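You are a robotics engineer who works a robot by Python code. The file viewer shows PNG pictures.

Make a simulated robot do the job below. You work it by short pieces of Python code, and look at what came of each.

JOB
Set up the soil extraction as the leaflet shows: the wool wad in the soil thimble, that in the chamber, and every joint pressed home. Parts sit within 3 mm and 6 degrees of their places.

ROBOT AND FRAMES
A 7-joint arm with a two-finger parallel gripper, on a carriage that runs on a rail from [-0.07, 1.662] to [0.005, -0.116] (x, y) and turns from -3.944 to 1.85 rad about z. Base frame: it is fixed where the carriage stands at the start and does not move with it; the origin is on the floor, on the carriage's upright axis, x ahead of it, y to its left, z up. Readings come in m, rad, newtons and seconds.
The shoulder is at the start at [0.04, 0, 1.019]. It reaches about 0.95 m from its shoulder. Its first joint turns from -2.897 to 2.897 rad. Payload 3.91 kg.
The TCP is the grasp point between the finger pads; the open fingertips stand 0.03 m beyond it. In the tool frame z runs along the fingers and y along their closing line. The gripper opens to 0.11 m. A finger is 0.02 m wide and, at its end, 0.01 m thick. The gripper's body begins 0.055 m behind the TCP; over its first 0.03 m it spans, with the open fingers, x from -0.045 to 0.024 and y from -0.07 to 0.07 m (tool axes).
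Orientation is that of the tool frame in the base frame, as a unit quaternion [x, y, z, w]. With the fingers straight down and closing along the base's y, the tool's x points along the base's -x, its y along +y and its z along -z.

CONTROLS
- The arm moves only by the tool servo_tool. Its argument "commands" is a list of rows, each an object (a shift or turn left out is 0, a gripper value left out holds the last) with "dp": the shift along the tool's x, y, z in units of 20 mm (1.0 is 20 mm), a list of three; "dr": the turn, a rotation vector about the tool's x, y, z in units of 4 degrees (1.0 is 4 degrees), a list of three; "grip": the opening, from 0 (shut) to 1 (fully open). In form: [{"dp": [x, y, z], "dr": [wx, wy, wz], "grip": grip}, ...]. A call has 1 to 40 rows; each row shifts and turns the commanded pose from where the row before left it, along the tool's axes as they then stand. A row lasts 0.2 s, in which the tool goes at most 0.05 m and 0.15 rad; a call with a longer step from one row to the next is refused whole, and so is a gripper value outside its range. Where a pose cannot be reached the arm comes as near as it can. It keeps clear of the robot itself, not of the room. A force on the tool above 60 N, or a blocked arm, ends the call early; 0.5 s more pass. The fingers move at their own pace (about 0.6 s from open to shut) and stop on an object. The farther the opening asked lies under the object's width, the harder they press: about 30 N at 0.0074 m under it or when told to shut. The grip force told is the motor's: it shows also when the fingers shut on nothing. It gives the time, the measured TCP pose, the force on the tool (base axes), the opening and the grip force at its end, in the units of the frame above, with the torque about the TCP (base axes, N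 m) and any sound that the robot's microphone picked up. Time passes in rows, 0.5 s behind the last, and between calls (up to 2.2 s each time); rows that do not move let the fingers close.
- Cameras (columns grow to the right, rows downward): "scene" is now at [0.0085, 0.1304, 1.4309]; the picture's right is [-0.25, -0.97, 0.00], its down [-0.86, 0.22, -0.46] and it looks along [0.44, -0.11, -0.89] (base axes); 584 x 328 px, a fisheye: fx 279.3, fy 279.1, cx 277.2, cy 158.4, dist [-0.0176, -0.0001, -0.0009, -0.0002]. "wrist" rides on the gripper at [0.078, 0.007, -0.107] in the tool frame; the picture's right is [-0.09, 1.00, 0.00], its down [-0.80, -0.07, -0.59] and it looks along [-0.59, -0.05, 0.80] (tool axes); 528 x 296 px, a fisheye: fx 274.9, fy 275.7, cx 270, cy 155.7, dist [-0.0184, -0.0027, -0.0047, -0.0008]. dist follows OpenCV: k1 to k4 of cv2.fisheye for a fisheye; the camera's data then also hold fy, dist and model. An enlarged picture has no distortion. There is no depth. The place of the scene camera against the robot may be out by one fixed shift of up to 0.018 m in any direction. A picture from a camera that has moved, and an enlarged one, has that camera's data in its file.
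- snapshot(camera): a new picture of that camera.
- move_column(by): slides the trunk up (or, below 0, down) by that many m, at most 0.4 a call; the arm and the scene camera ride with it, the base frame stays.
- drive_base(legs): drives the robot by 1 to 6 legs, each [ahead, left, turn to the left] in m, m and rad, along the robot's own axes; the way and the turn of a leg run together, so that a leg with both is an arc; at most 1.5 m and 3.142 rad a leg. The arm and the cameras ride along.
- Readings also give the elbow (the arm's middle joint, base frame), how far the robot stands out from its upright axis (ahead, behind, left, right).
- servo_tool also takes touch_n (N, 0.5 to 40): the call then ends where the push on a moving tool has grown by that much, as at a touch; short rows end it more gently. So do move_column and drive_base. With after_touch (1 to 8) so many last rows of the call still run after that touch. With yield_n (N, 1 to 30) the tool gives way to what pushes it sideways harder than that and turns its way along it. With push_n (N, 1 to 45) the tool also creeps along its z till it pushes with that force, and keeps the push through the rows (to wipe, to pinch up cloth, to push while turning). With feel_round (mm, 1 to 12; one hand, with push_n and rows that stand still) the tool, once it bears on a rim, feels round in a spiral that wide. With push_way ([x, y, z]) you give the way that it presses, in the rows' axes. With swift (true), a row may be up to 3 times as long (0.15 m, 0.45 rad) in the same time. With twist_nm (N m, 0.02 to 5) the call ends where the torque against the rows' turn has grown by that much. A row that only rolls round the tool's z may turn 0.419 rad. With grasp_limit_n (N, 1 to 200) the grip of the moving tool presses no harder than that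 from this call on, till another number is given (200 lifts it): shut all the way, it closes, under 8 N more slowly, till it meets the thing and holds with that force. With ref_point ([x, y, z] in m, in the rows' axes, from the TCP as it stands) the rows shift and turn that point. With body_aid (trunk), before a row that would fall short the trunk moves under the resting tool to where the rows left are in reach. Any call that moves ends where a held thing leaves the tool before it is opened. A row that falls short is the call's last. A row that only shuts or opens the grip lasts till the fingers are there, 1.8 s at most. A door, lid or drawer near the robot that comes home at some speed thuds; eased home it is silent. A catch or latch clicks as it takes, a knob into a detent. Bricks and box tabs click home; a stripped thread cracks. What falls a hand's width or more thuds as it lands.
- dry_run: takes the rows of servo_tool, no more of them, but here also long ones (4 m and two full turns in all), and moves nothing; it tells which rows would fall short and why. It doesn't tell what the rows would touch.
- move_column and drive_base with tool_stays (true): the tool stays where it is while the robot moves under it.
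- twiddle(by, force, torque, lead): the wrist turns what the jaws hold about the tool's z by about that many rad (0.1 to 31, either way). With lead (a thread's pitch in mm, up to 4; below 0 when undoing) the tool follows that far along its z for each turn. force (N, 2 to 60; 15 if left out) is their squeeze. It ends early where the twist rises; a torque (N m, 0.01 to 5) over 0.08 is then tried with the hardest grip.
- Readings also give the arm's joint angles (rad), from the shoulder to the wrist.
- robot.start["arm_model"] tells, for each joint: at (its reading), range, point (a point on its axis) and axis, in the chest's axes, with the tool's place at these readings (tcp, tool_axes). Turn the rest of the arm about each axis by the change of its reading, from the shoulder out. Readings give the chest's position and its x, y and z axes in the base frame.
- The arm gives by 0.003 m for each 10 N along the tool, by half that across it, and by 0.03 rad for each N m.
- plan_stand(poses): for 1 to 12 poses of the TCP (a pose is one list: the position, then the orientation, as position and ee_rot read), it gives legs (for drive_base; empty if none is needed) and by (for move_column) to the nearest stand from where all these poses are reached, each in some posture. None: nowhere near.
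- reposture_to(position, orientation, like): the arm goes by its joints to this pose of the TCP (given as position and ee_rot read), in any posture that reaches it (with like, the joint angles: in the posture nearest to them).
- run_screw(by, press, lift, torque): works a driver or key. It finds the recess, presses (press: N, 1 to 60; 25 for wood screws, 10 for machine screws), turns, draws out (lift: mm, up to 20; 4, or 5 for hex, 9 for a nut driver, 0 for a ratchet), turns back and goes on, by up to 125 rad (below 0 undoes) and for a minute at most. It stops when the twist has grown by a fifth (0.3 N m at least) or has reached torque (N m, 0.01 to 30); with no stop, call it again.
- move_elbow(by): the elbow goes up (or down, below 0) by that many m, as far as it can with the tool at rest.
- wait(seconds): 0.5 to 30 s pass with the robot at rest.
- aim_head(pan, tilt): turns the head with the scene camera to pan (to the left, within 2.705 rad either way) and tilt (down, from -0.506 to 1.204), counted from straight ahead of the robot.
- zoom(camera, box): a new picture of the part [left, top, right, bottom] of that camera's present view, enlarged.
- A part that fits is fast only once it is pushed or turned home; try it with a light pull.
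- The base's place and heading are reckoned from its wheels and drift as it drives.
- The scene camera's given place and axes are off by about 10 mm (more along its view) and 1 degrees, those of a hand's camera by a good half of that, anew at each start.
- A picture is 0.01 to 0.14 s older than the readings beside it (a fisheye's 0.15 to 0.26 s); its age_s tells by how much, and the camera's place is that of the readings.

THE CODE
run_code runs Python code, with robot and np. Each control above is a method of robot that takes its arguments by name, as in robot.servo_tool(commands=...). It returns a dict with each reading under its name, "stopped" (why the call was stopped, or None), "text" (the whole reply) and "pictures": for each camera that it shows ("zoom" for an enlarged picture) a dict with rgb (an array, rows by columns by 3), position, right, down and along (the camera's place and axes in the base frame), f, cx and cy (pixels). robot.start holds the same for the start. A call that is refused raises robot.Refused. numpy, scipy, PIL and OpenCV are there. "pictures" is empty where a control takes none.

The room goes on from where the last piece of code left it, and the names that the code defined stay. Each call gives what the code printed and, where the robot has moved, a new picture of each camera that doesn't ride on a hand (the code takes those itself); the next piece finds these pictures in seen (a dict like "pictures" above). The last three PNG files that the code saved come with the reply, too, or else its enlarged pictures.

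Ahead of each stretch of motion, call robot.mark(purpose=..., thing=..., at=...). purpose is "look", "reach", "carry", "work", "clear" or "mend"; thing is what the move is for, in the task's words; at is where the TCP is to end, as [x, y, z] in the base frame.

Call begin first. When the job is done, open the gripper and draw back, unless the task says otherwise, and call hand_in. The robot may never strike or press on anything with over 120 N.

Request:
begin()

```text
The code runs in /workdir/runs/start0.
time_s: 0.0
position: [0.1618, -0.4075, 1.1101]
ee_rot: [0.0, 1.0, 0.001, 0.0]
wrist_force: [-0.5, 0.3, 0.4]
ft_torque: [-0.01, 0.0, 0.01]
opening: 0.1101
finger_force: 0.0
joint angles: [1.272, 0.091, -0.01, 1.801, 0.002, 1.25, -1.283]
elbow: [0.06, -0.0726, 1.3967]
trunk travel left (down, up): [-0.464, 0.126]
robot x, y, heading: [-0.0025, 0.0024, 0.002]
stands out: [0.21, 0.209, 1.877, 0.478]
chest position: [-0.0002, 0.0011, 1.0184]
chest axes: [[1.0, 0.0, 0.0], [0.0, 1.0, 0.0], [0.0, 0.0, 1.0]]
head pan, tilt: [-0.253, 1.096]
at 0 s; pictures: scene
```

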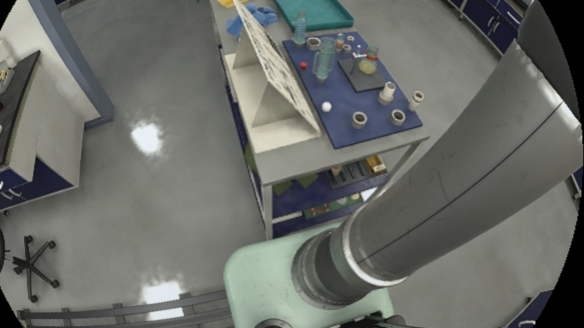

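```python
print(robot.start.keys())
print(robot.start['arm_model'])
from PIL import Image
def save(p,name,scale=1):
    im=Image.fromarray(p['rgb'])
    if scale!=1: im=im.resize((int(im.width*scale),int(im.height*scale)),Image.LANCZOS)
    im.save(name)
def info(p): return {k:v for k,v in p.items() if k!='rgb'}
r=robot.zoom(camera='scene',box=[270,0,440,160])
print(r.keys(), r['text'])
p=r['pictures']['zoom']; print(info(p),p['rgb'].shape); save(p,'z1.png')
r=robot.zoom(camera='scene',box=[210,0,340,160])
save(r['pictures']['zoom'],'z2.png')
r=robot.snapshot(camera='wrist'); print(info(r['pictures']['wrist'])); save(r['pictures']['wrist'],'w.png',2)
```

```text
dict_keys(['stopped', 'text', 'time_s', 'position', 'ee_rot', 'wrist_force', 'ft_torque', 'opening', 'finger_force', 'joint angles', 'elbow', 'trunk travel left (down, up)', 'robot x, y, heading', 'stands out', 'chest position', 'chest axes', 'head pan, tilt', 'pictures', 'arm_model'])
{'at': [1.272, 0.09076, -0.0103, 1.8017, 0.00087, 1.24913, -1.28247], 'range': [[-2.86234, 2.86234], [-1.46608, 2.05949], [-2.56563, 2.56563], [0.03491, 2.56563], [-2.86234, 2.86234], [-2.00713, 2.00713], [-3.00197, 3.00197]], 'point': [[0.04, 0.0, -0.16], [0.04, 0.0, 0.0], [0.043, -0.0099, 0.1135], [0.0608, -0.069, 0.375], [0.0953, -0.1852, 0.3745], [0.1614, -0.4079, 0.2971], [0.1614, -0.4079, 0.2271]], 'axis': [[0.0, 0.0, -1.0], [0.9557, 0.2943, 0.0], [0.0267, -0.0866, 0.9959], [0.9587, 0.2846, -0.0009], [0.2697, -0.9096, -0.3161], [0.9587, 0.2843, -0.0001], [-0.0001, 0.0, -1.0]], 'slides': [False, False, False, False, False, False, False], 'tcp': [0.1614, -0.4079, 0.0921], 'tool_axes': [[-1.0, 0.0, 0.0001], [0.0, 1.0, 0.0], [-0.0001, 0.0, -1.0]]}
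dict_keys(['stopped', 'text', '2.60 times; it has an f, cx and cy of its own', 'pictures']) 2.60 times; it has an f, cx and cy of its own
{'position': array([0.0085, 0.1304, 1.4309]), 'right': array([-0.2499, -0.9683,  0.    ]), 'down': array([-0.8614,  0.2223, -0.4568]), 'along': array([ 0.4423, -0.1141, -0.8896]), 'f': 727.0, 'cx': 21.2, 'cy': 563.3, 'age_s': 0.249} (584, 584, 3)
{'position': array([ 0.084 , -0.403 ,  1.2178]), 'right': array([ 8.760e-02,  9.961e-01, -5.000e-04]), 'down': array([ 0.8008, -0.07  ,  0.5948]), 'along': array([ 0.5925, -0.0525, -0.8038]), 'f': 274.9, 'cx': 270.0, 'cy': 155.7, 'fy': 275.7, 'dist': array([-0.0184, -0.0027, -0.0047, -0.0008]), 'model': 'fisheye', 'age_s': 0.226}
at 0 s; pictures: z1.png, z2.png, w.png
```

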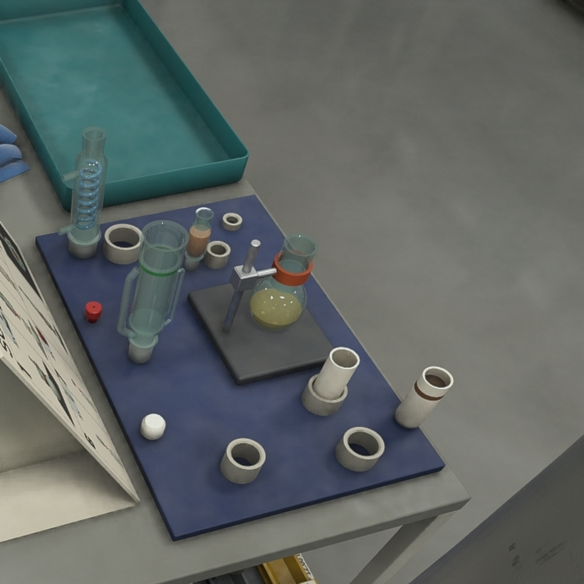

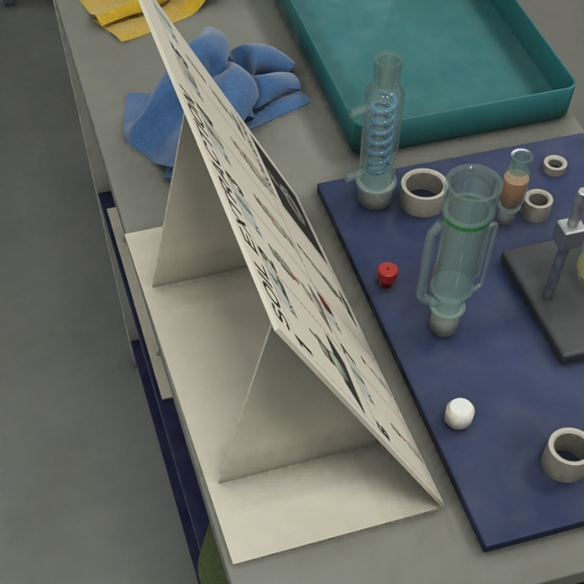

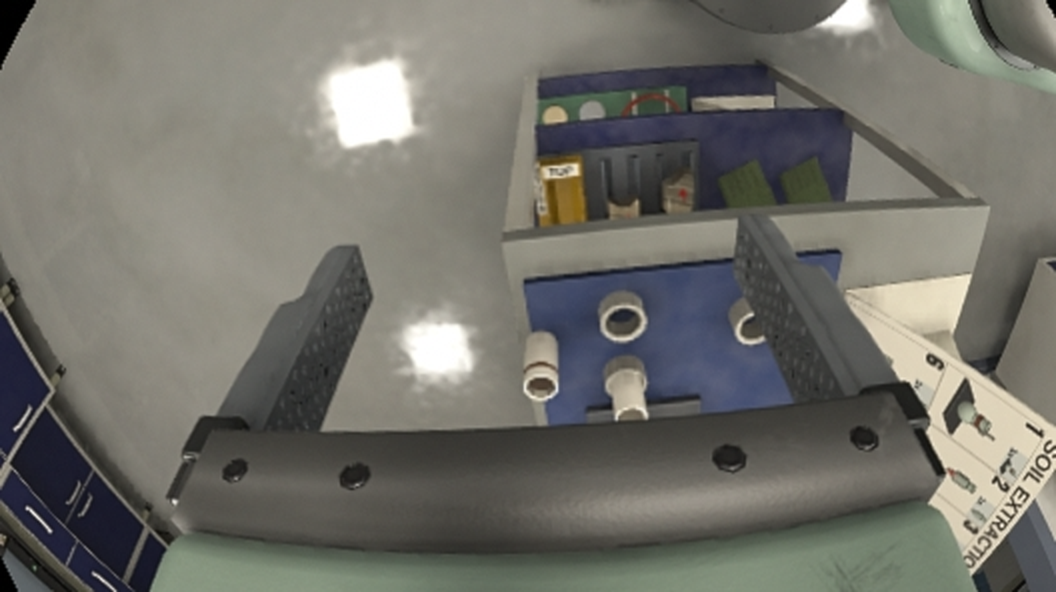

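```python
r=robot.zoom(camera='wrist',box=[420,140,528,296]); pw=r['pictures']['zoom']; print(r['text'],info(pw)); 
Image.fromarray(pw['rgb']).rotate(130,expand=True,resample=Image.BICUBIC).save('z1.png')
r=robot.zoom(camera='scene',box=[250,60,330,140]); pa=r['pictures']['zoom']; print(r['text'],info(pa)); save(pa,'z2.png')
r=robot.zoom(camera='scene',box=[225,0,305,80]); pb=r['pictures']['zoom']; print(r['text'],info(pb)); save(pb,'z3.png')
```

```text
1.67 times; it has an f, cx and cy of its own {'position': array([ 0.084 , -0.403 ,  1.2178]), 'right': array([ 8.760e-02,  9.961e-01, -5.000e-04]), 'down': array([ 0.8008, -0.07  ,  0.5948]), 'along': array([ 0.5925, -0.0525, -0.8038]), 'f': 457.8, 'cx': -280.6, 'cy': 64.6, 'age_s': 0.226}
6.79 times; it has an f, cx and cy of its own {'position': array([0.0085, 0.1304, 1.4309]), 'right': array([-0.2499, -0.9683,  0.    ]), 'down': array([-0.8614,  0.2223, -0.4568]), 'along': array([ 0.4423, -0.1141, -0.8896]), 'f': 1896.6, 'cx': 198.7, 'cy': 708.9, 'age_s': 0.249}
5.77 times; it has an f, cx and cy of its own {'position': array([0.0085, 0.1304, 1.4309]), 'right': array([-0.2499, -0.9683,  0.    ]), 'down': array([-0.8614,  0.2223, -0.4568]), 'along': array([ 0.4423, -0.1141, -0.8896]), 'f': 1611.1, 'cx': 373.6, 'cy': 1050.1, 'age_s': 0.249}
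at 0 s; pictures: z1.png, z2.png, z3.png
```

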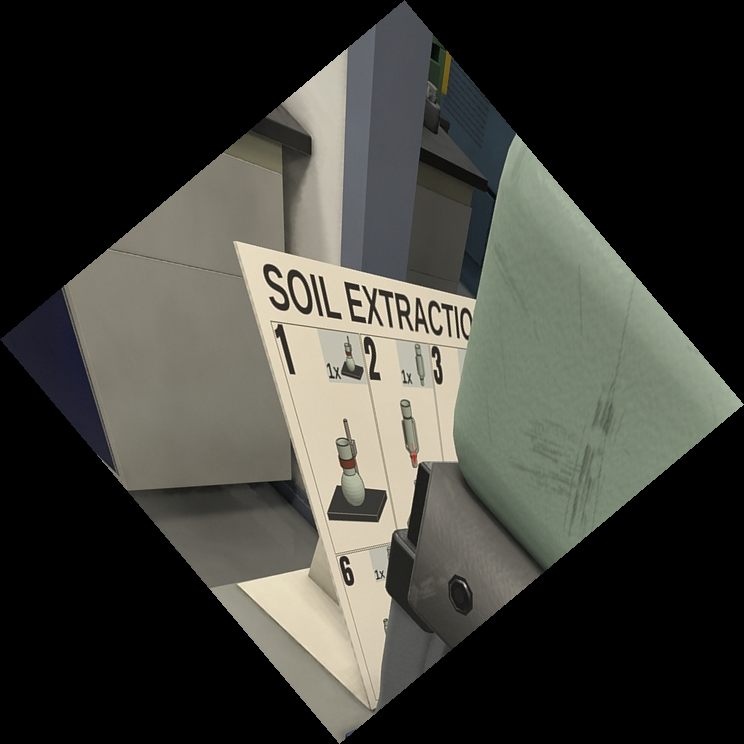

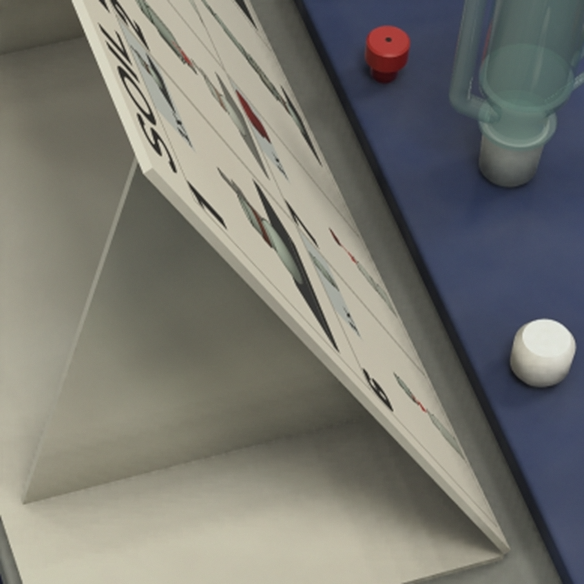

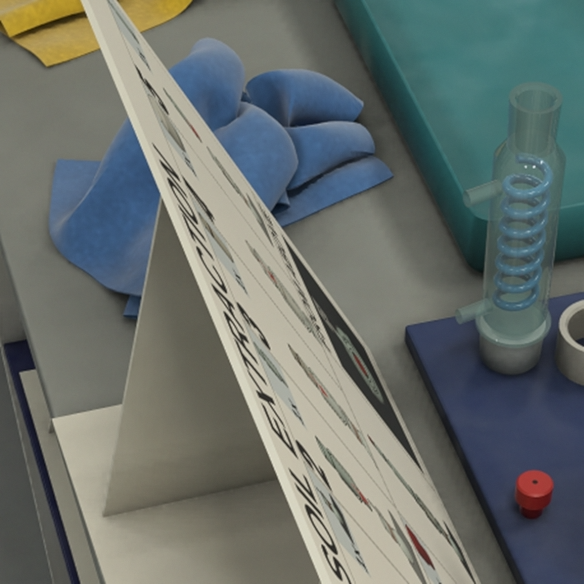

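```python
import cv2
from scipy.spatial.transform import Rotation as Rot
def camR(p): return np.array([p['right'],p['down'],p['along']]).T
def ray(p,u,v):
    if p.get('model')=='fisheye':
        K=np.array([[p['f'],0,p['cx']],[0,p['fy'],p['cy']],[0,0,1.]])
        x,y=cv2.fisheye.undistortPoints(np.array([[[u,v]]],float),K,np.array(p['dist'],float))[0,0]
    else: x,y=(u-p['cx'])/p['f'],(v-p['cy'])/p['f']
    d=camR(p)@np.array([x,y,1.]); return np.array(p['position']),d/np.linalg.norm(d)
def proj(p,X):
    X=np.atleast_2d(X); c=(X-p['position'])@camR(p)
    if p.get('model')=='fisheye':
        r=np.hypot(c[:,0],c[:,1]); th=np.arctan2(r,c[:,2]); k=p['dist']
        td=th*(1+k[0]*th**2+k[1]*th**4+k[2]*th**6+k[3]*th**8)
        return np.c_[p['cx']+p['f']*td*c[:,0]/r,p['cy']+p['fy']*td*c[:,1]/r]
    return np.c_[p['cx']+p['f']*c[:,0]/c[:,2],p['cy']+p['f']*c[:,1]/c[:,2]]
def tri(*rs):
    A=np.zeros((3,3));b=np.zeros(3)
    for o,d in rs:
        M=np.eye(3)-np.outer(d,d);A+=M;b+=M@o
    X=np.linalg.solve(A,b)
    return X,[float(np.linalg.norm(np.cross(X-o,d))) for o,d in rs]
def atz(p,u,v,z):
    o,d=ray(p,u,v); return o+d*(z-o[2])/d[2]
def Z(cam,box,name=None):
    p=robot.zoom(camera=cam,box=[float(b) for b in box])['pictures']['zoom']
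    if name: save(p,name)
    return p
np.set_printoptions(precision=4,suppress=True)
save(pw,'z1.png')
pc=Z('scene',[215,0,265,50],'z2.png'); print(info(pc))
```

```text
{'position': array([0.0085, 0.1304, 1.4309]), 'right': array([-0.2499, -0.9683,  0.    ]), 'down': array([-0.8614,  0.2223, -0.4568]), 'along': array([ 0.4423, -0.1141, -0.8896]), 'f': 2178.6, 'cx': 622.6, 'cy': 1454.1, 'age_s': 0.249}
at 0 s; pictures: z1.png, z2.png
```

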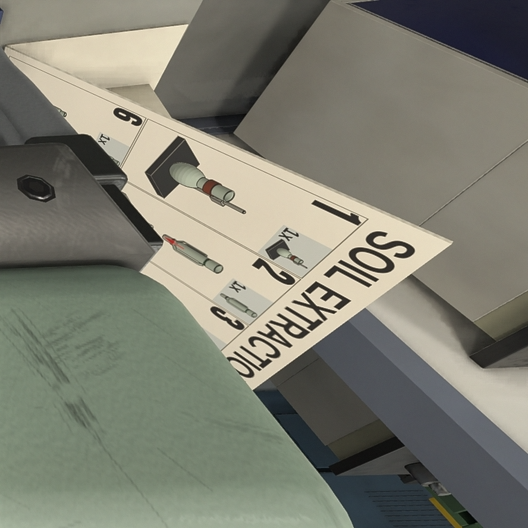

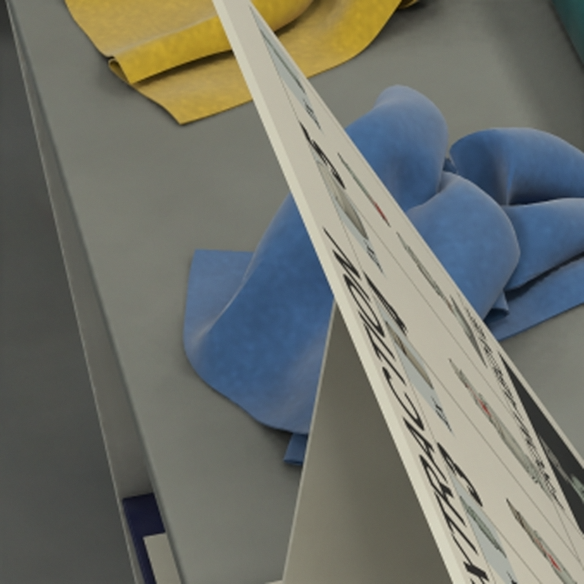

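```python
TL,e=tri(ray(pa,153,170),ray(pw,452,242));print(TL,e)
BL,e=tri(ray(pa,509,548),ray(pw,5,48));print(BL,e)
# keep on scene rays
def onray(r,X): o,d=r; return o+d*((X-o)@d)
TL=onray(ray(pa,153,170),TL); BL=onray(ray(pa,509,548),BL)
T2=atz(pc,228,0,TL[2]); print(T2)
ex=(T2-TL)/np.linalg.norm(T2-TL); ey=(BL-TL); H=np.linalg.norm(ey); ey/=H; print(ex,ey,ex@ey,H)
s=2600
W=0.56
uu,vv=np.meshgrid(np.arange(int(W*s))/s,np.arange(int((H+0.02)*s))/s)
X=TL+uu.reshape(-1,1)*ex+vv.reshape(-1,1)*ey
tiles=[]
for cx,cy in [(245,15),(255,35),(265,55),(275,75),(290,95),(305,120),(280,50),(295,75)]:
    tiles.append(Z('scene',[cx-22,max(0,cy-22),cx+22,cy+22]))
acc=np.zeros(uu.shape+(3,));wt=np.zeros(uu.shape)
for p in tiles+[pa,pb,pc]:
    q=proj(p,X).astype(np.float32); mx=q[:,0].reshape(uu.shape);my=q[:,1].reshape(uu.shape)
    w=((mx>2)&(mx<581)&(my>2)&(my<581))*(p['f']/2000)**2
    acc+=cv2.remap(p['rgb'],mx,my,cv2.INTER_CUBIC)*w[...,None];wt+=w
Image.fromarray(np.clip(acc/np.maximum(wt,1e-6)[...,None]*1.25,0,255).astype(np.uint8)).save('leaf.png')
```

```text
[0.3825 0.0465 1.0397] [0.012983743664449755, 0.012983743664449609]
[ 0.3941 -0.1001  0.7749] [0.01747289501365798, 0.017472895013658042]
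[0.7355 0.0708 1.0308]
[0.9982 0.0592 0.    ] [ 0.0196 -0.4843 -0.8747] -0.009065906136545685 0.3029585307797819
at 0 s; pictures: leaf.png
```

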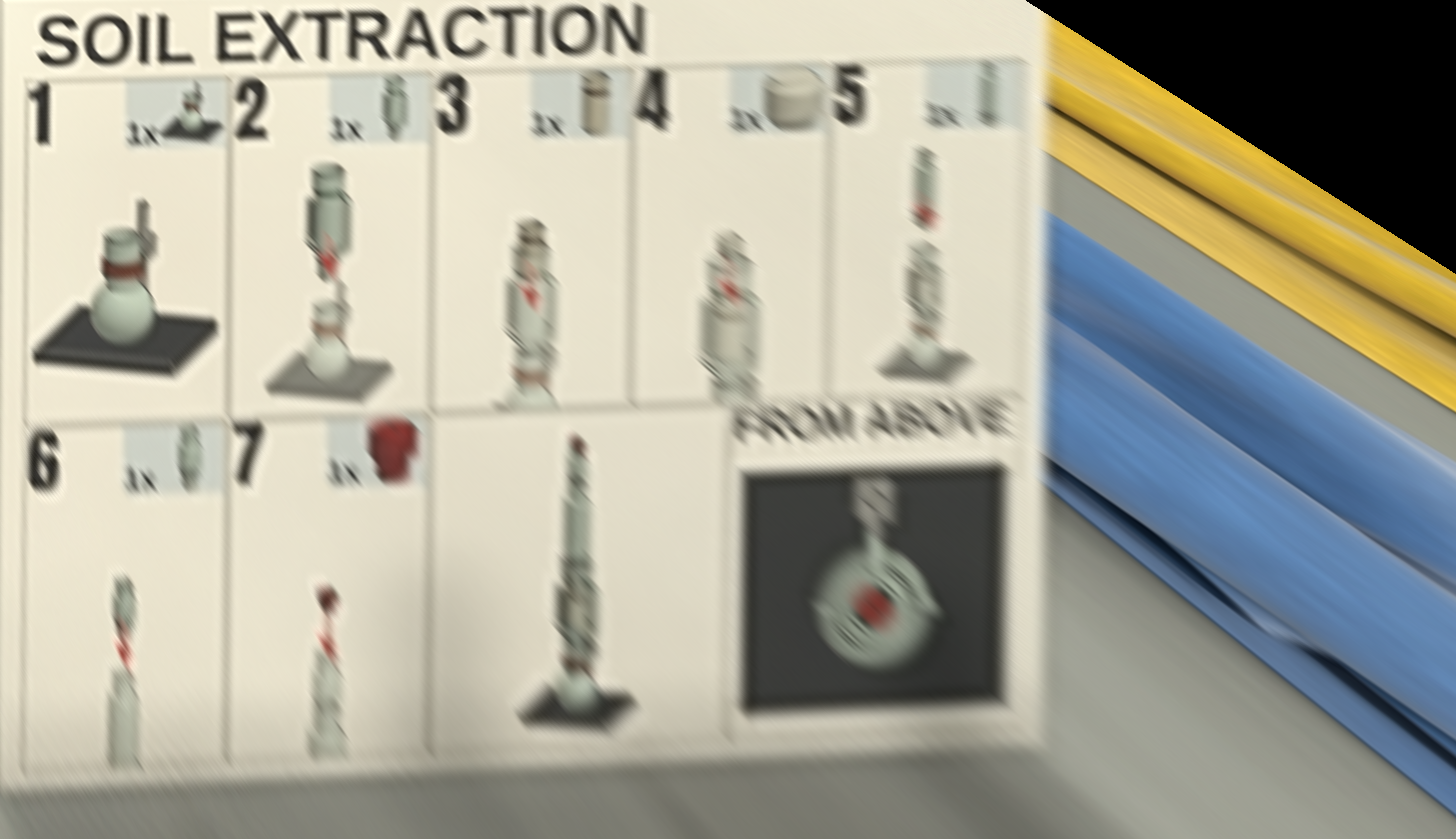

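```python
S={}
S['ch']=Z('scene',[298,32,352,86],'z1.png')
S['fl']=Z('scene',[334,40,388,94],'z2.png')
S['th']=Z('scene',[374,76,428,130],'z3.png')
for k in S: print(k,info(S[k]))
```

```text
ch {'position': array([0.0085, 0.1304, 1.4309]), 'right': array([-0.2499, -0.9683,  0.    ]), 'down': array([-0.8614,  0.2223, -0.4568]), 'along': array([ 0.4423, -0.1141, -0.8896]), 'f': 2178.6, 'cx': -115.4, 'cy': 1129.6, 'age_s': 0.249}
fl {'position': array([0.0085, 0.1304, 1.4309]), 'right': array([-0.2499, -0.9683,  0.    ]), 'down': array([-0.8614,  0.2223, -0.4568]), 'along': array([ 0.4423, -0.1141, -0.8896]), 'f': 2178.6, 'cx': -429.6, 'cy': 1077.9, 'age_s': 0.249}
th {'position': array([0.0085, 0.1304, 1.4309]), 'right': array([-0.2499, -0.9683,  0.    ]), 'down': array([-0.8614,  0.2223, -0.4568]), 'along': array([ 0.4423, -0.1141, -0.8896]), 'f': 2178.6, 'cx': -785.7, 'cy': 780.7, 'age_s': 0.249}
at 0 s; pictures: z1.png, z2.png, z3.png
```

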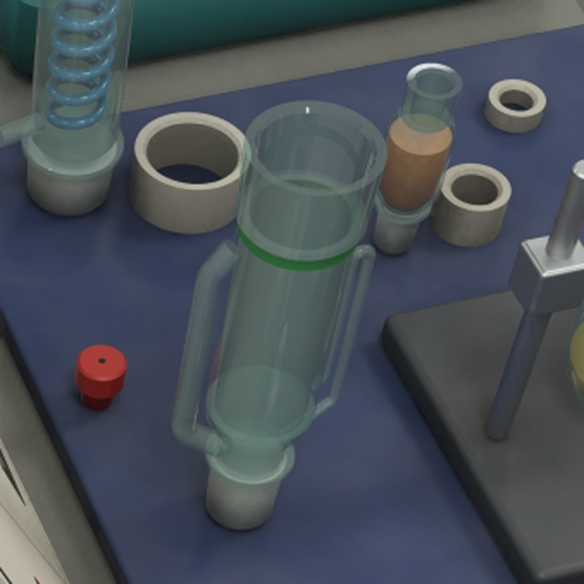

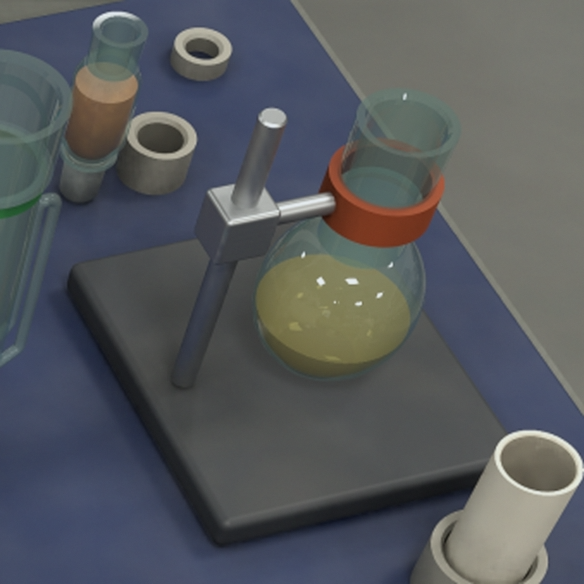

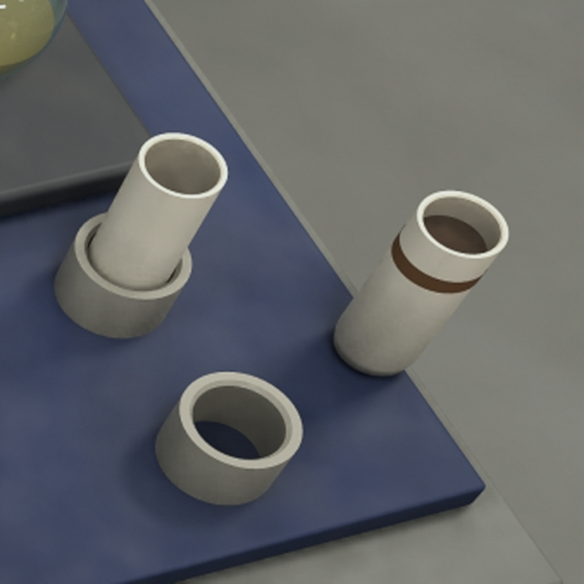

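```python
S['co']=Z('scene',[280,2,330,52],'z1.png')
S['w0a']=Z('wrist',[250,125,340,215],'z2.png')
S['w0b']=Z('wrist',[340,110,440,210],'z3.png')
for k in ['co','w0a','w0b']: print(k,info(S[k]))
```

```text
co {'position': array([0.0085, 0.1304, 1.4309]), 'right': array([-0.2499, -0.9683,  0.    ]), 'down': array([-0.8614,  0.2223, -0.4568]), 'along': array([ 0.4423, -0.1141, -0.8896]), 'f': 2178.6, 'cx': 44.8, 'cy': 1428.3, 'age_s': 0.249}
w0a {'position': array([ 0.084 , -0.403 ,  1.2178]), 'right': array([ 0.0876,  0.9961, -0.0005]), 'down': array([ 0.8008, -0.07  ,  0.5948]), 'along': array([ 0.5925, -0.0525, -0.8038]), 'f': 1557.2, 'cx': 114.9, 'cy': 178.4, 'age_s': 0.226}
w0b {'position': array([ 0.084 , -0.403 ,  1.2178]), 'right': array([ 0.0876,  0.9961, -0.0005]), 'down': array([ 0.8008, -0.07  ,  0.5948]), 'along': array([ 0.5925, -0.0525, -0.8038]), 'f': 1122.4, 'cx': -292.9, 'cy': 242.6, 'age_s': 0.226}
at 0 s; pictures: z1.png, z2.png, z3.png
```

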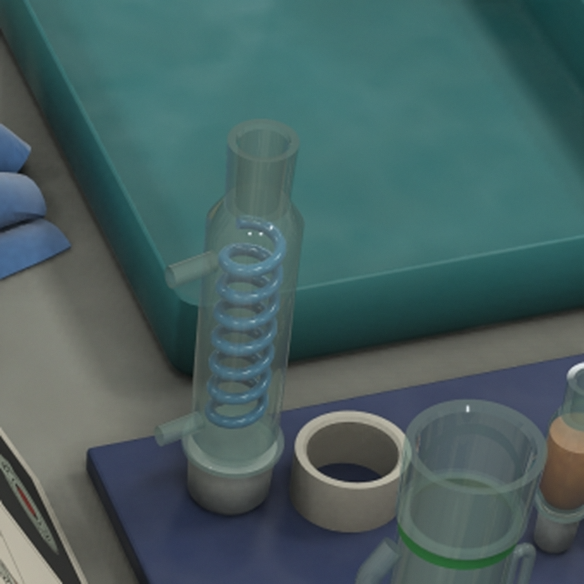

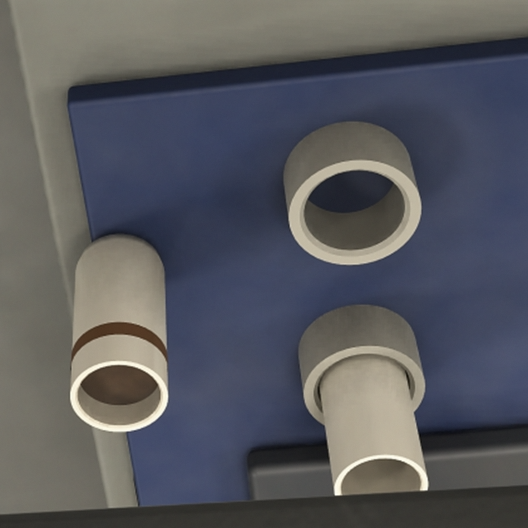

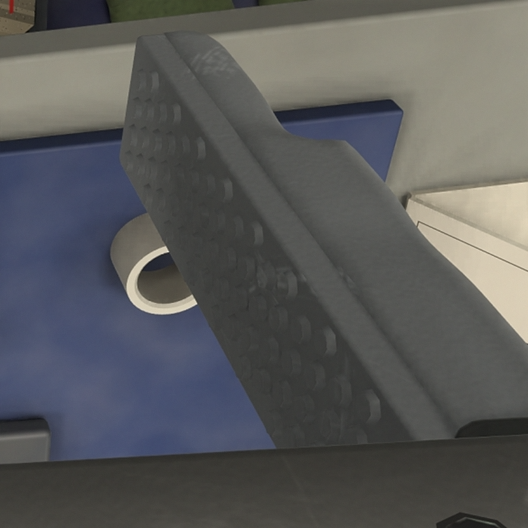

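```python
pairs={'thimble top':((462,223),(119,396)),'ring top':((240.5,420),(354.5,212)),'mat corner':((485,486),(69,88)),'empty thimble top':((183,165),(381,489))}
for k,(a,b) in pairs.items():
    ra,rb=ray(S['th'],*a),ray(S['w0a'],*b)
    X,e=tri(ra,rb); print(k,X,e,onray(ra,X)-onray(rb,X))
S['all']=Z('scene',[270,0,440,160])
zm=0.785
for k,(u,v) in dict(c1=(174,537),c2=(444,465),c3=(256,195),c4=(36,237),ch=(140,352),co=(84,247),dr=(192,263),st=(93,317),wad=(152,431),th=(410,416),plate=(262,325)).items():
    print(k,atz(S['all'],u,v,zm))
S['wd']=Z('scene',[315,95,370,150],'z1.png')
r=robot.snapshot(camera='scene'); S['full0']=r['pictures']['scene']; save(S['full0'],'z2.png',2)
r=robot.snapshot(camera='wrist'); S['wfull0']=r['pictures']['wrist']
S['w0c']=Z('wrist',[110,110,210,210],'z3.png')
```

```text
thimble top [ 0.4173 -0.428   0.8528] [0.017404814906568013, 0.017404814906568162] [-0.0238  0.0085 -0.024 ]
ring top [ 0.3886 -0.3489  0.8032] [0.0176559138033526, 0.01765591380335252] [-0.0276  0.0068 -0.0209]
mat corner [ 0.3526 -0.4408  0.7753] [0.015504349281136766, 0.015504349281136734] [-0.0255  0.005  -0.017 ]
empty thimble top [ 0.4659 -0.3452  0.8536] [0.01777787702810482, 0.017777877028104894] [-0.0236  0.009  -0.025 ]
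c1 [ 0.3199 -0.1105  0.785 ]
c2 [ 0.3311 -0.4214  0.785 ]
c3 [ 0.7916 -0.399   0.785 ]
c4 [ 0.7858 -0.09    0.785 ]
ch [ 0.5648 -0.1572  0.785 ]
co [ 0.7522 -0.1449  0.785 ]
dr [ 0.6899 -0.269   0.785 ]
st [ 0.6321 -0.1201  0.785 ]
wad [ 0.4523 -0.1329  0.785 ]
th [ 0.4001 -0.4182  0.785 ]
plate [ 0.5689 -0.3128  0.785 ]
at 0 s; pictures: z1.png, z2.png, z3.png
```

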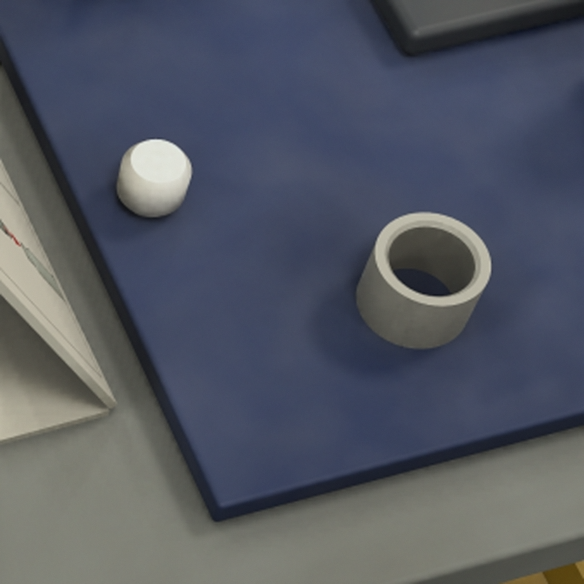

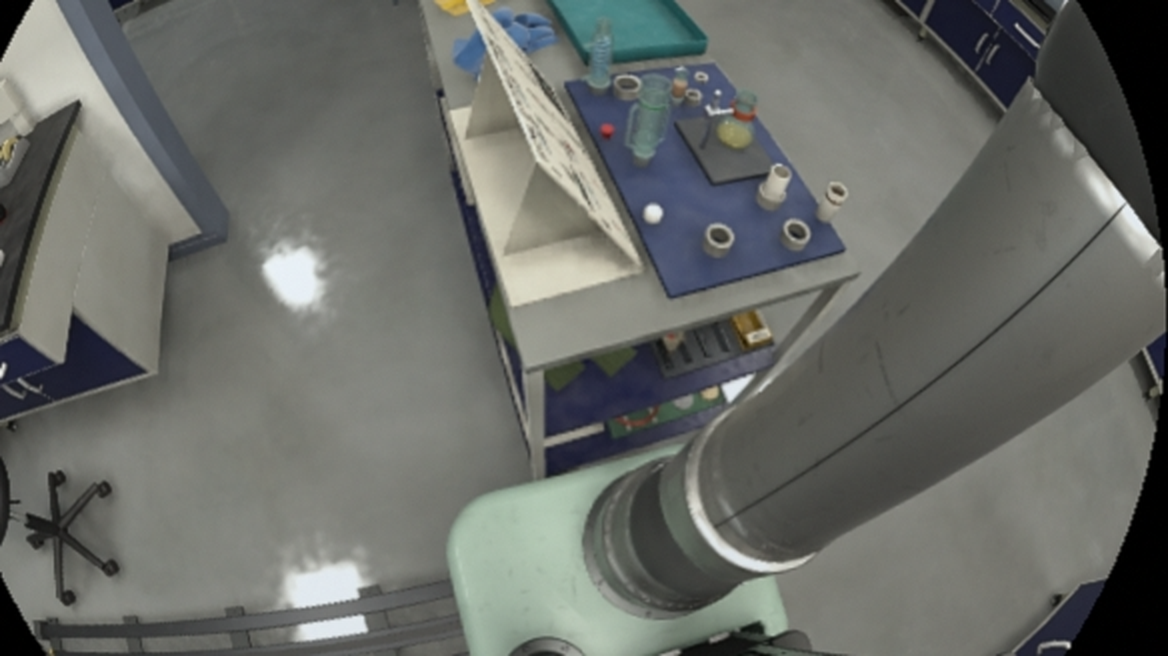

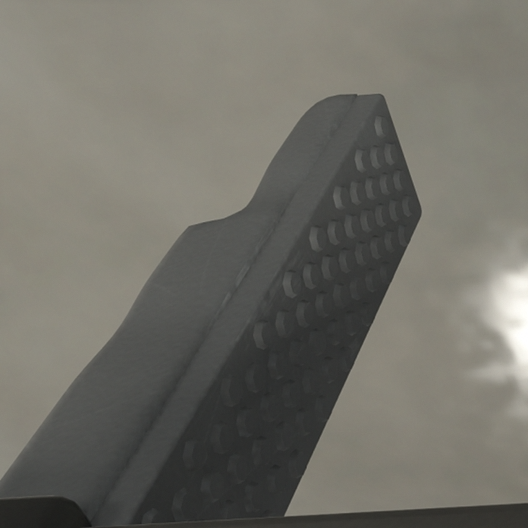

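```python
st=robot.start
P0=np.array(st['position']);R0=Rot.from_quat(st['ee_rot']).as_matrix()
for key,sy,pts in [('w0c',-1,[(383,95),(421,215)]),('w0b',1,[(137,37),(120,157)])]:
    for sx,uv in zip([1,-1],pts):
        X=P0+R0@np.array([sx*0.01,sy*0.055,0.03])
        o,d=ray(S[key],*uv); o=R0.T@(o-P0); d=R0.T@d
        print(key,uv,proj(S[key],X), o+d*(0.03-o[2])/d[2])
print(R0.T@(S['w0a']['position']-P0), R0.T@camR(S['w0a']))
# heights along vertical
def height(p,base,u,v):
    o,d=ray(p,u,v); t=((base[:2]-o[:2])@d[:2])/(d[:2]@d[:2]); X=o+t*d; return X
zm=0.77
b=atz(S['ch'],240,503,zm);print('ch',b,height(S['ch'],b,314,151))
b=atz(S['co'],229,489,zm);print('co',b,height(S['co'],b,263,140))
b=atz(S['ch'],395,241,zm);print('dr',b,height(S['ch'],b,434,81))
b=atz(S['ch'],97,398,zm);print('st',b,height(S['ch'],b,102,361))
b=atz(S['th'],376,341,zm);print('th',b,height(S['th'],b,462,223))
def Rdown(az,tilt=0):
    # az: azimuth (deg) in which the wrist camera looks; tilt: fingers lean toward az
    return (Rot.from_euler('z',az,degrees=True)*Rot.from_euler('y',-tilt,degrees=True)*Rot.from_quat([0,1,0,0])).as_matrix()
def pose(p,R): return list(map(float,p))+list(map(float,Rot.from_matrix(R).as_quat()))
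for name,ps in dict(ch=[pose([0.59,-0.17,0.94],Rdown(0))],co=[pose([0.785,-0.16,0.93],Rdown(0))],co20=[pose([0.785,-0.16,0.93],Rdown(0,20))],dr=[pose([0.72,-0.285,0.86],Rdown(0))],top=[pose([0.6,-0.34,1.31],Rdown(0))]).items():
    print(name,robot.plan_stand(poses=ps)['text'])
```

```text
w0c (383, 95) [[384.2746  64.3282]] [ 0.0055 -0.0565  0.03  ]
w0c (421, 215) [[425.3232 189.5308]] [-0.0143 -0.0568  0.03  ]
w0b (137, 37) [[134.2808   7.0479]] [0.0056 0.056  0.03  ]
w0b (120, 157) [[114.9284 136.8767]] [-0.0135  0.0562  0.03  ]
[ 0.0778  0.0047 -0.1077] [[-0.0876 -0.8008 -0.5925]
 [ 0.9961 -0.0688 -0.0541]
 [ 0.0025 -0.5949  0.8037]]
ch [ 0.5744 -0.1625  0.77  ] [ 0.5741 -0.1631  0.9346]
co [ 0.7647 -0.148   0.77  ] [ 0.7644 -0.149   0.9256]
dr [ 0.6993 -0.2752  0.77  ] [ 0.6996 -0.2747  0.8479]
st [ 0.6434 -0.1238  0.77  ] [ 0.6433 -0.1241  0.7898]
th [ 0.4087 -0.4293  0.77  ] [ 0.4092 -0.429   0.8352]
ch legs: []
by: 0.0
co legs: None
by: None
co20 legs: [[0.0046, -0.1086, 0.0]]
by: 0.1
dr legs: [[0.0051, -0.1206, 0.0]]
by: 0.0
top legs: None
by: None
at 0 s; pictures: scene
```

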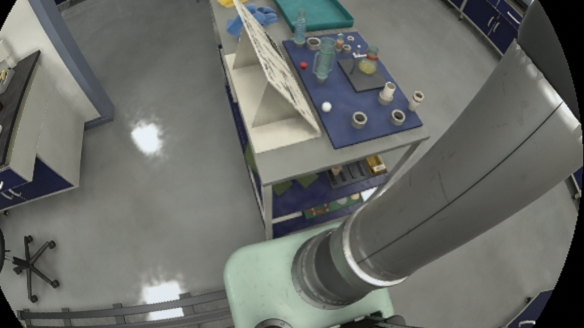

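```python
from scipy.optimize import least_squares
AM=st['arm_model']; q_at=np.array(AM['at']); rng=np.array(AM['range'])
def fk(q,chest):
    R=np.eye(3);t=np.zeros(3);pts=[]
    for i in range(7):
        p=np.array(AM['point'][i]);a=np.array(AM['axis'][i]);a=a/np.linalg.norm(a)
        pts.append(R@p+t+chest)
        Ri=Rot.from_rotvec(a*(q[i]-q_at[i])).as_matrix()
        t=t+R@(p-Ri@p);R=R@Ri
    return R@np.array(AM['tcp'])+t+chest,R@np.array(AM['tool_axes']).T,np.array(pts)
def ik(p,Rt,chest,q0):
    def f(q):
        P,R,_=fk(q,chest)
        return np.r_[(P-p)*1000,Rot.from_matrix(R@Rt.T).as_rotvec()*300,(q-q0)*0.3]
    s=least_squares(f,np.clip(q0,rng[:,0]+1e-3,rng[:,1]-1e-3),bounds=(rng[:,0],rng[:,1]))
    return s.x,np.linalg.norm(s.fun[:6])
q0=np.array([0.3,0.8,0,1.3,0,1.0,0])
for chest in ([0,0,1.018],[0,0,1.12],[0.005,-0.115,1.12]):
    print(chest)
    for n,p,az,t in [('ch',[0.59,-0.17,0.93],50,0),('chput',[0.6,-0.34,1.08],-45,0),('th',[0.43,-0.44,0.86],0,0),('thput',[0.6,-0.34,1.15],0,0),('co',[0.785,-0.16,0.93],25,35),('coput',[0.6,-0.34,1.22],-70,35),('dr',[0.72,-0.285,0.86],0,25),('drput',[0.6,-0.34,1.27],-20,25),('st',[0.66,-0.13,0.81],0,20),('stput',[0.6,-0.34,1.28],-20,20),('stput0',[0.6,-0.34,1.27],-20,0)]:
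        q,e=ik(np.array(p),Rdown(az,t),np.array(chest),q0); print(n,np.round(q,2),round(e,2),fk(q,np.array(chest))[2][3])
```

```text
[0, 0, 1.018]
ch [ 0.49  0.65  0.28  1.53 -0.2   1.   -1.03] 0.0 [ 0.2726 -0.1124  1.2992]
chput [ 0.51  0.78 -0.1   0.83  0.07  1.53  0.21] 0.0 [ 0.2956 -0.1455  1.2616]
th [ 0.89  0.76  0.07  1.51 -0.06  0.87 -0.8 ] 0.0 [ 0.2236 -0.2227  1.268 ]
thput [ 0.55  0.86  0.03  0.48 -0.02  1.8  -0.54] 0.0 [ 0.3069 -0.1635  1.2368]
co [ 0.55  0.98  0.48  1.06  0.05  0.7  -0.83] 0.0 [ 0.335  -0.1594  1.2007]
coput [ 0.2   0.5  -0.38  1.05 -0.23  1.16  0.77] 0.0 [ 0.2469 -0.0556  1.3341]
dr [ 0.57  0.97  0.23  1.17  0.    0.62 -0.48] 0.0 [ 0.326  -0.1742  1.2016]
drput [ 0.58  0.57  0.    0.72  0.09  1.43 -0.22] 0.0 [ 0.2373 -0.1284  1.3187]
st [ 0.34  0.82  0.15  1.62 -0.07  0.37 -0.19] 0.0 [ 0.3278 -0.0957  1.25  ]
stput [ 0.57  0.74  0.02  0.34  0.06  1.71 -0.19] 0.01 [ 0.2801 -0.1542  1.2717]
stput0 [ 0.52  0.85 -0.22  0.21  0.19  2.01 -0.22] 47.63 [ 0.3054 -0.1612  1.2402]
[0, 0, 1.12]
ch [ 0.5   0.8   0.29  1.58 -0.29  0.81 -0.96] 0.0 [ 0.3072 -0.1333  1.358 ]
chput [ 0.49  0.81 -0.11  1.07  0.08  1.27  0.2 ] 0.0 [ 0.3031 -0.1453  1.3556]
th [ 0.91  0.93  0.1   1.51 -0.13  0.7  -0.76] 0.0 [ 0.2431 -0.2575  1.3156]
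thput [ 0.56  0.78  0.04  0.93 -0.03  1.44 -0.53] 0.0 [ 0.2887 -0.1555  1.3645]
co [ 0.58  1.14  0.53  1.09 -0.05  0.55 -0.84] 0.0 [ 0.3511 -0.1796  1.2496]
coput [ 0.11  0.52 -0.47  1.33 -0.23  0.89  0.85] 0.0 [ 0.2544 -0.0405  1.4334]
dr [ 0.59  1.14  0.26  1.15 -0.05  0.48 -0.48] 0.0 [ 0.3459 -0.1913  1.2449]
drput [ 0.57  0.48 -0.01  1.15  0.11  1.09 -0.26] 0.0 [ 0.2156 -0.1129  1.4397]
st [ 0.33  1.02  0.14  1.57 -0.11  0.22 -0.17] 0.0 [ 0.3667 -0.1062  1.2867]
stput [ 0.56  0.54 -0.01  1.01  0.09  1.25 -0.24] 0.0 [ 0.2321 -0.1217  1.4267]
stput0 [ 0.54  0.97 -0.07  0.2   0.06  1.96 -0.2 ] 1.08 [ 0.3269 -0.1742  1.3022]
[0.005, -0.115, 1.12]
ch [ 0.32  0.75  0.3   1.69 -0.3   0.75 -0.75] 0.0 [ 0.3191 -0.1932  1.3741]
chput [ 0.31  0.64 -0.12  1.37  0.08  1.14  0.35] 0.0 [ 0.2883 -0.198   1.4023]
th [ 0.79  0.79  0.11  1.85 -0.16  0.51 -0.57] 0.0 [ 0.2573 -0.3221  1.3605]
thput [ 0.42  0.59  0.05  1.26 -0.03  1.3  -0.37] 0.0 [ 0.2672 -0.2111  1.4154]
co [ 0.43  1.05  0.5   1.27 -0.13  0.39 -0.6 ] 0.0 [ 0.3672 -0.2434  1.2797]
coput [-0.08  0.39 -0.4   1.51 -0.42  0.94  1.15] 0.0 [ 0.2232 -0.1161  1.4577]
dr [ 0.4   1.03  0.2   1.39 -0.09  0.32 -0.26] 0.0 [ 0.3645 -0.244   1.2847]
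drput [ 0.37  0.31 -0.03  1.41  0.03  0.99 -0.06] 0.0 [ 0.185  -0.1706  1.4709]
st [ 0.04  0.98  0.02  1.65 -0.04  0.16  0.  ] 0.0 [ 0.382  -0.1288  1.299 ]
stput [ 0.37  0.35 -0.03  1.3   0.03  1.14 -0.05] 0.0 [ 0.2002 -0.1766  1.4634]
stput0 [ 0.38  0.59 -0.02  0.92  0.01  1.63 -0.04] 0.0 [ 0.2696 -0.2044  1.4156]
at 0 s; pictures: none, as the robot has not moved
```

```python
robot.mark(purpose='reach',thing='the chamber and the other parts on the mat',at=[0.166,-0.518,1.21])
r=robot.drive_base(legs=[[0.0046,-0.11,0.0]]); print(r['text'])
r=robot.move_column(by=0.10); print(r['text'])
robot.mark(purpose='look',thing='the leaflet and the flask',at=list(r['position']))
r=robot.aim_head(pan=-0.36,tilt=0.78); print(r['text']); last=r
```

```text
time_s: 1.4
position: [0.1656, -0.5198, 1.1106]
ee_rot: [0.0, 1.0, 0.001, 0.0]
wrist_force: [0.5, 0.2, 0.4]
ft_torque: [0.01, 0.02, -0.01]
opening: 0.1101
finger_force: 0.0
joint angles: [1.272, 0.091, -0.01, 1.801, 0.002, 1.25, -1.283]
elbow: [0.0658, -0.1801, 1.3932]
trunk travel left (down, up): [-0.464, 0.126]
robot x, y, heading: [0.0017, -0.108, -0.005]
stands out: [0.21, 0.209, 1.989, 0.478]
chest position: [0.0053, -0.1121, 1.0197]
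chest axes: [[1.0, 0.0, 0.0], [0.0, 1.0, 0.0001], [0.0, -0.0001, 1.0]]
head pan, tilt: [-0.253, 1.096]
time_s: 3.1
position: [0.1664, -0.5202, 1.2109]
ee_rot: [0.0, 1.0, 0.001, 0.0]
wrist_force: [-0.3, 0.2, -0.8]
ft_torque: [0.02, 0.0, 0.02]
opening: 0.1101
finger_force: 0.0
joint angles: [1.274, 0.091, -0.009, 1.801, 0.0, 1.25, -1.283]
elbow: [0.0631, -0.1818, 1.494]
trunk travel left (down, up): [-0.564, 0.026]
robot x, y, heading: [0.0016, -0.1085, -0.005]
stands out: [0.21, 0.209, 1.989, 0.478]
chest position: [0.0045, -0.1116, 1.1197]
chest axes: [[1.0, 0.0, 0.0], [0.0, 1.0, 0.0], [0.0, 0.0, 1.0]]
head pan, tilt: [-0.253, 1.096]
time_s: 4.3
position: [0.1662, -0.5202, 1.2112]
ee_rot: [0.0, 1.0, 0.001, 0.0]
wrist_force: [0.5, 0.3, -0.4]
ft_torque: [-0.01, 0.03, 0.0]
opening: 0.1101
finger_force: 0.0
joint angles: [1.274, 0.091, -0.009, 1.801, 0.0, 1.25, -1.283]
elbow: [0.0631, -0.1818, 1.494]
trunk travel left (down, up): [-0.564, 0.026]
robot x, y, heading: [0.0016, -0.1085, -0.005]
stands out: [0.209, 0.209, 1.989, 0.478]
chest position: [0.0045, -0.1116, 1.1198]
chest axes: [[1.0, 0.0, 0.0], [0.0, 1.0, 0.0], [0.0, 0.0, 1.0]]
head pan, tilt: [-0.36, 0.78]
at 4 s; pictures: scene
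```

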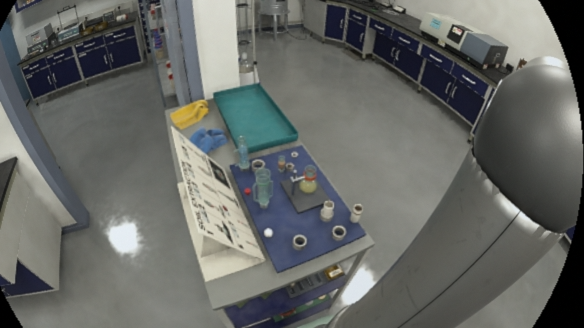

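```python
print(info(seen['scene']))
S1={}
S1['leaf']=Z('scene',[150,120,290,265],'z1.png')
S1['all']=Z('scene',[225,130,375,280],'z2.png')
S1['full']=robot.snapshot(camera='scene')['pictures']['scene']
W1=robot.snapshot(camera='wrist')['pictures']['wrist']; save(W1,'z3.png',2)
P1=np.array(last['position']);R1=Rot.from_quat(last['ee_rot']).as_matrix()
print(R1.T@(W1['position']-P1), R1.T@camR(W1))
```

```text
{'position': array([0.0354, 0.001 , 1.5601]), 'right': array([-0.3522, -0.9359,  0.    ]), 'down': array([-0.6578,  0.2475, -0.7114]), 'along': array([ 0.6658, -0.2506, -0.7028]), 'f': 279.3, 'cx': 277.2, 'cy': 158.4, 'fy': 279.1, 'dist': array([-0.0176, -0.0001, -0.0009, -0.0002]), 'model': 'fisheye', 'age_s': 0.23}
[ 0.0774  0.0048 -0.1054] [[-0.0889 -0.8017 -0.591 ]
 [ 0.996  -0.0694 -0.0556]
 [ 0.0037 -0.5935  0.8048]]
at 4 s; pictures: z1.png, z2.png, z3.png
```

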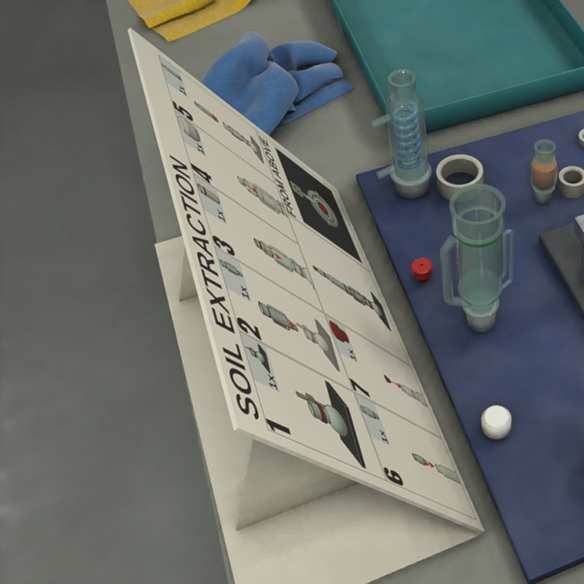

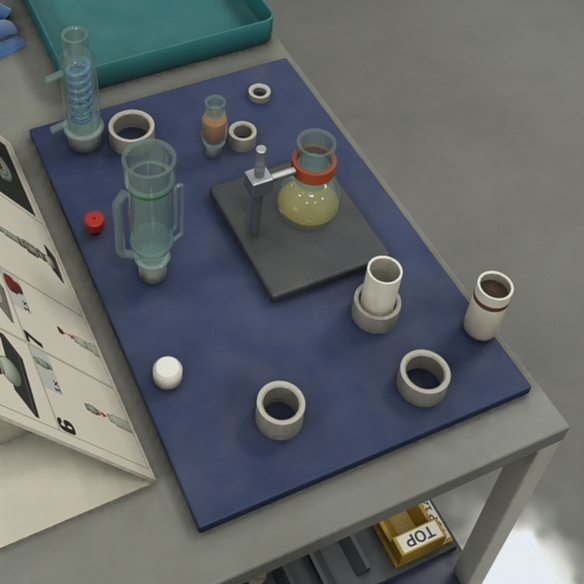

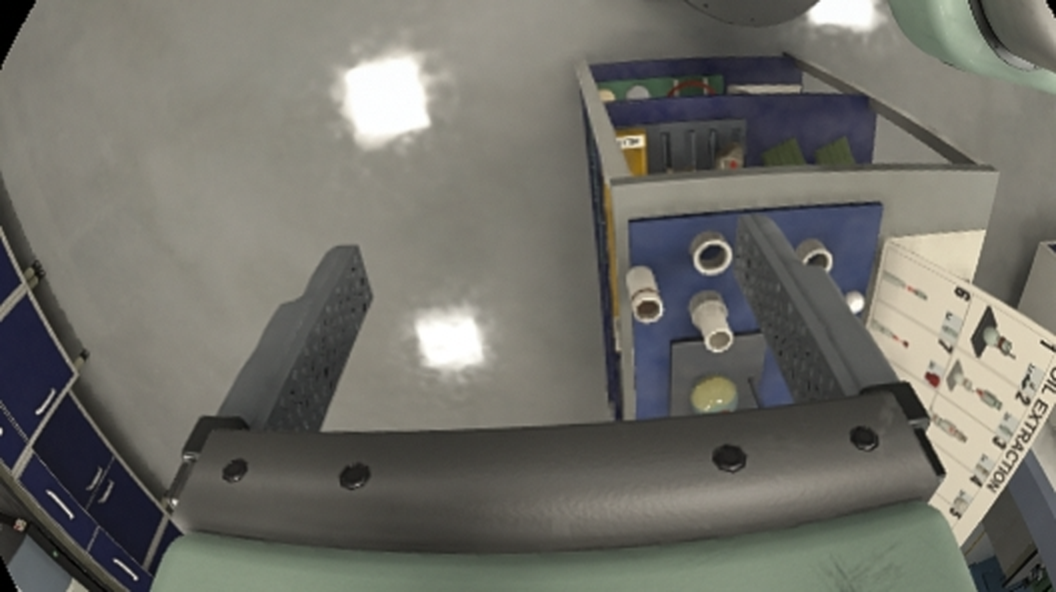

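```python
p=S1['leaf']
src=np.array([(239,427),(131,28),(357,215),(483,530)],float)
# bottom right from homography of rectangle: estimate by parallelogram constraint in 3D
def nrm(p,uv): return (np.array(uv,float)-[p['cx'],p['cy']])/p['f']
Wp,Hp=1600,1200
Hm=cv2.getPerspectiveTransform(np.float32([[0,0],[Wp,0],[Wp,Hp],[0,Hp]]),np.float32(nrm(p,[(239,427),(131,28),(332,180),(483,530)])))
uu,vv=np.meshgrid(np.arange(Wp),np.arange(Hp))
g=cv2.perspectiveTransform(np.dstack([uu,vv]).astype(np.float32),Hm)
acc=np.zeros((Hp,Wp,3));wt=np.zeros((Hp,Wp))
for cx,cy in [(185,145),(195,165),(215,175),(195,190),(222,200),(205,215),(235,220),(225,235),(248,245)]:
    t=Z('scene',[cx-24,cy-24,cx+24,cy+24])
    mx=(g[...,0]*t['f']+t['cx']).astype(np.float32);my=(g[...,1]*t['f']+t['cy']).astype(np.float32)
    w=((mx>2)&(mx<581)&(my>2)&(my<581))*1.
    acc+=cv2.remap(t['rgb'],mx,my,cv2.INTER_CUBIC)*w[...,None];wt+=w
L=np.clip(acc/np.maximum(wt,1e-6)[...,None]*1.15,0,255).astype(np.uint8)
Image.fromarray(L).save('leaf.png')
Image.fromarray(L[620:1180,680:1580]).resize((1440,896),Image.LANCZOS).save('leaf2.png')
```

```text
at 4 s; pictures: leaf.png, leaf2.png
```

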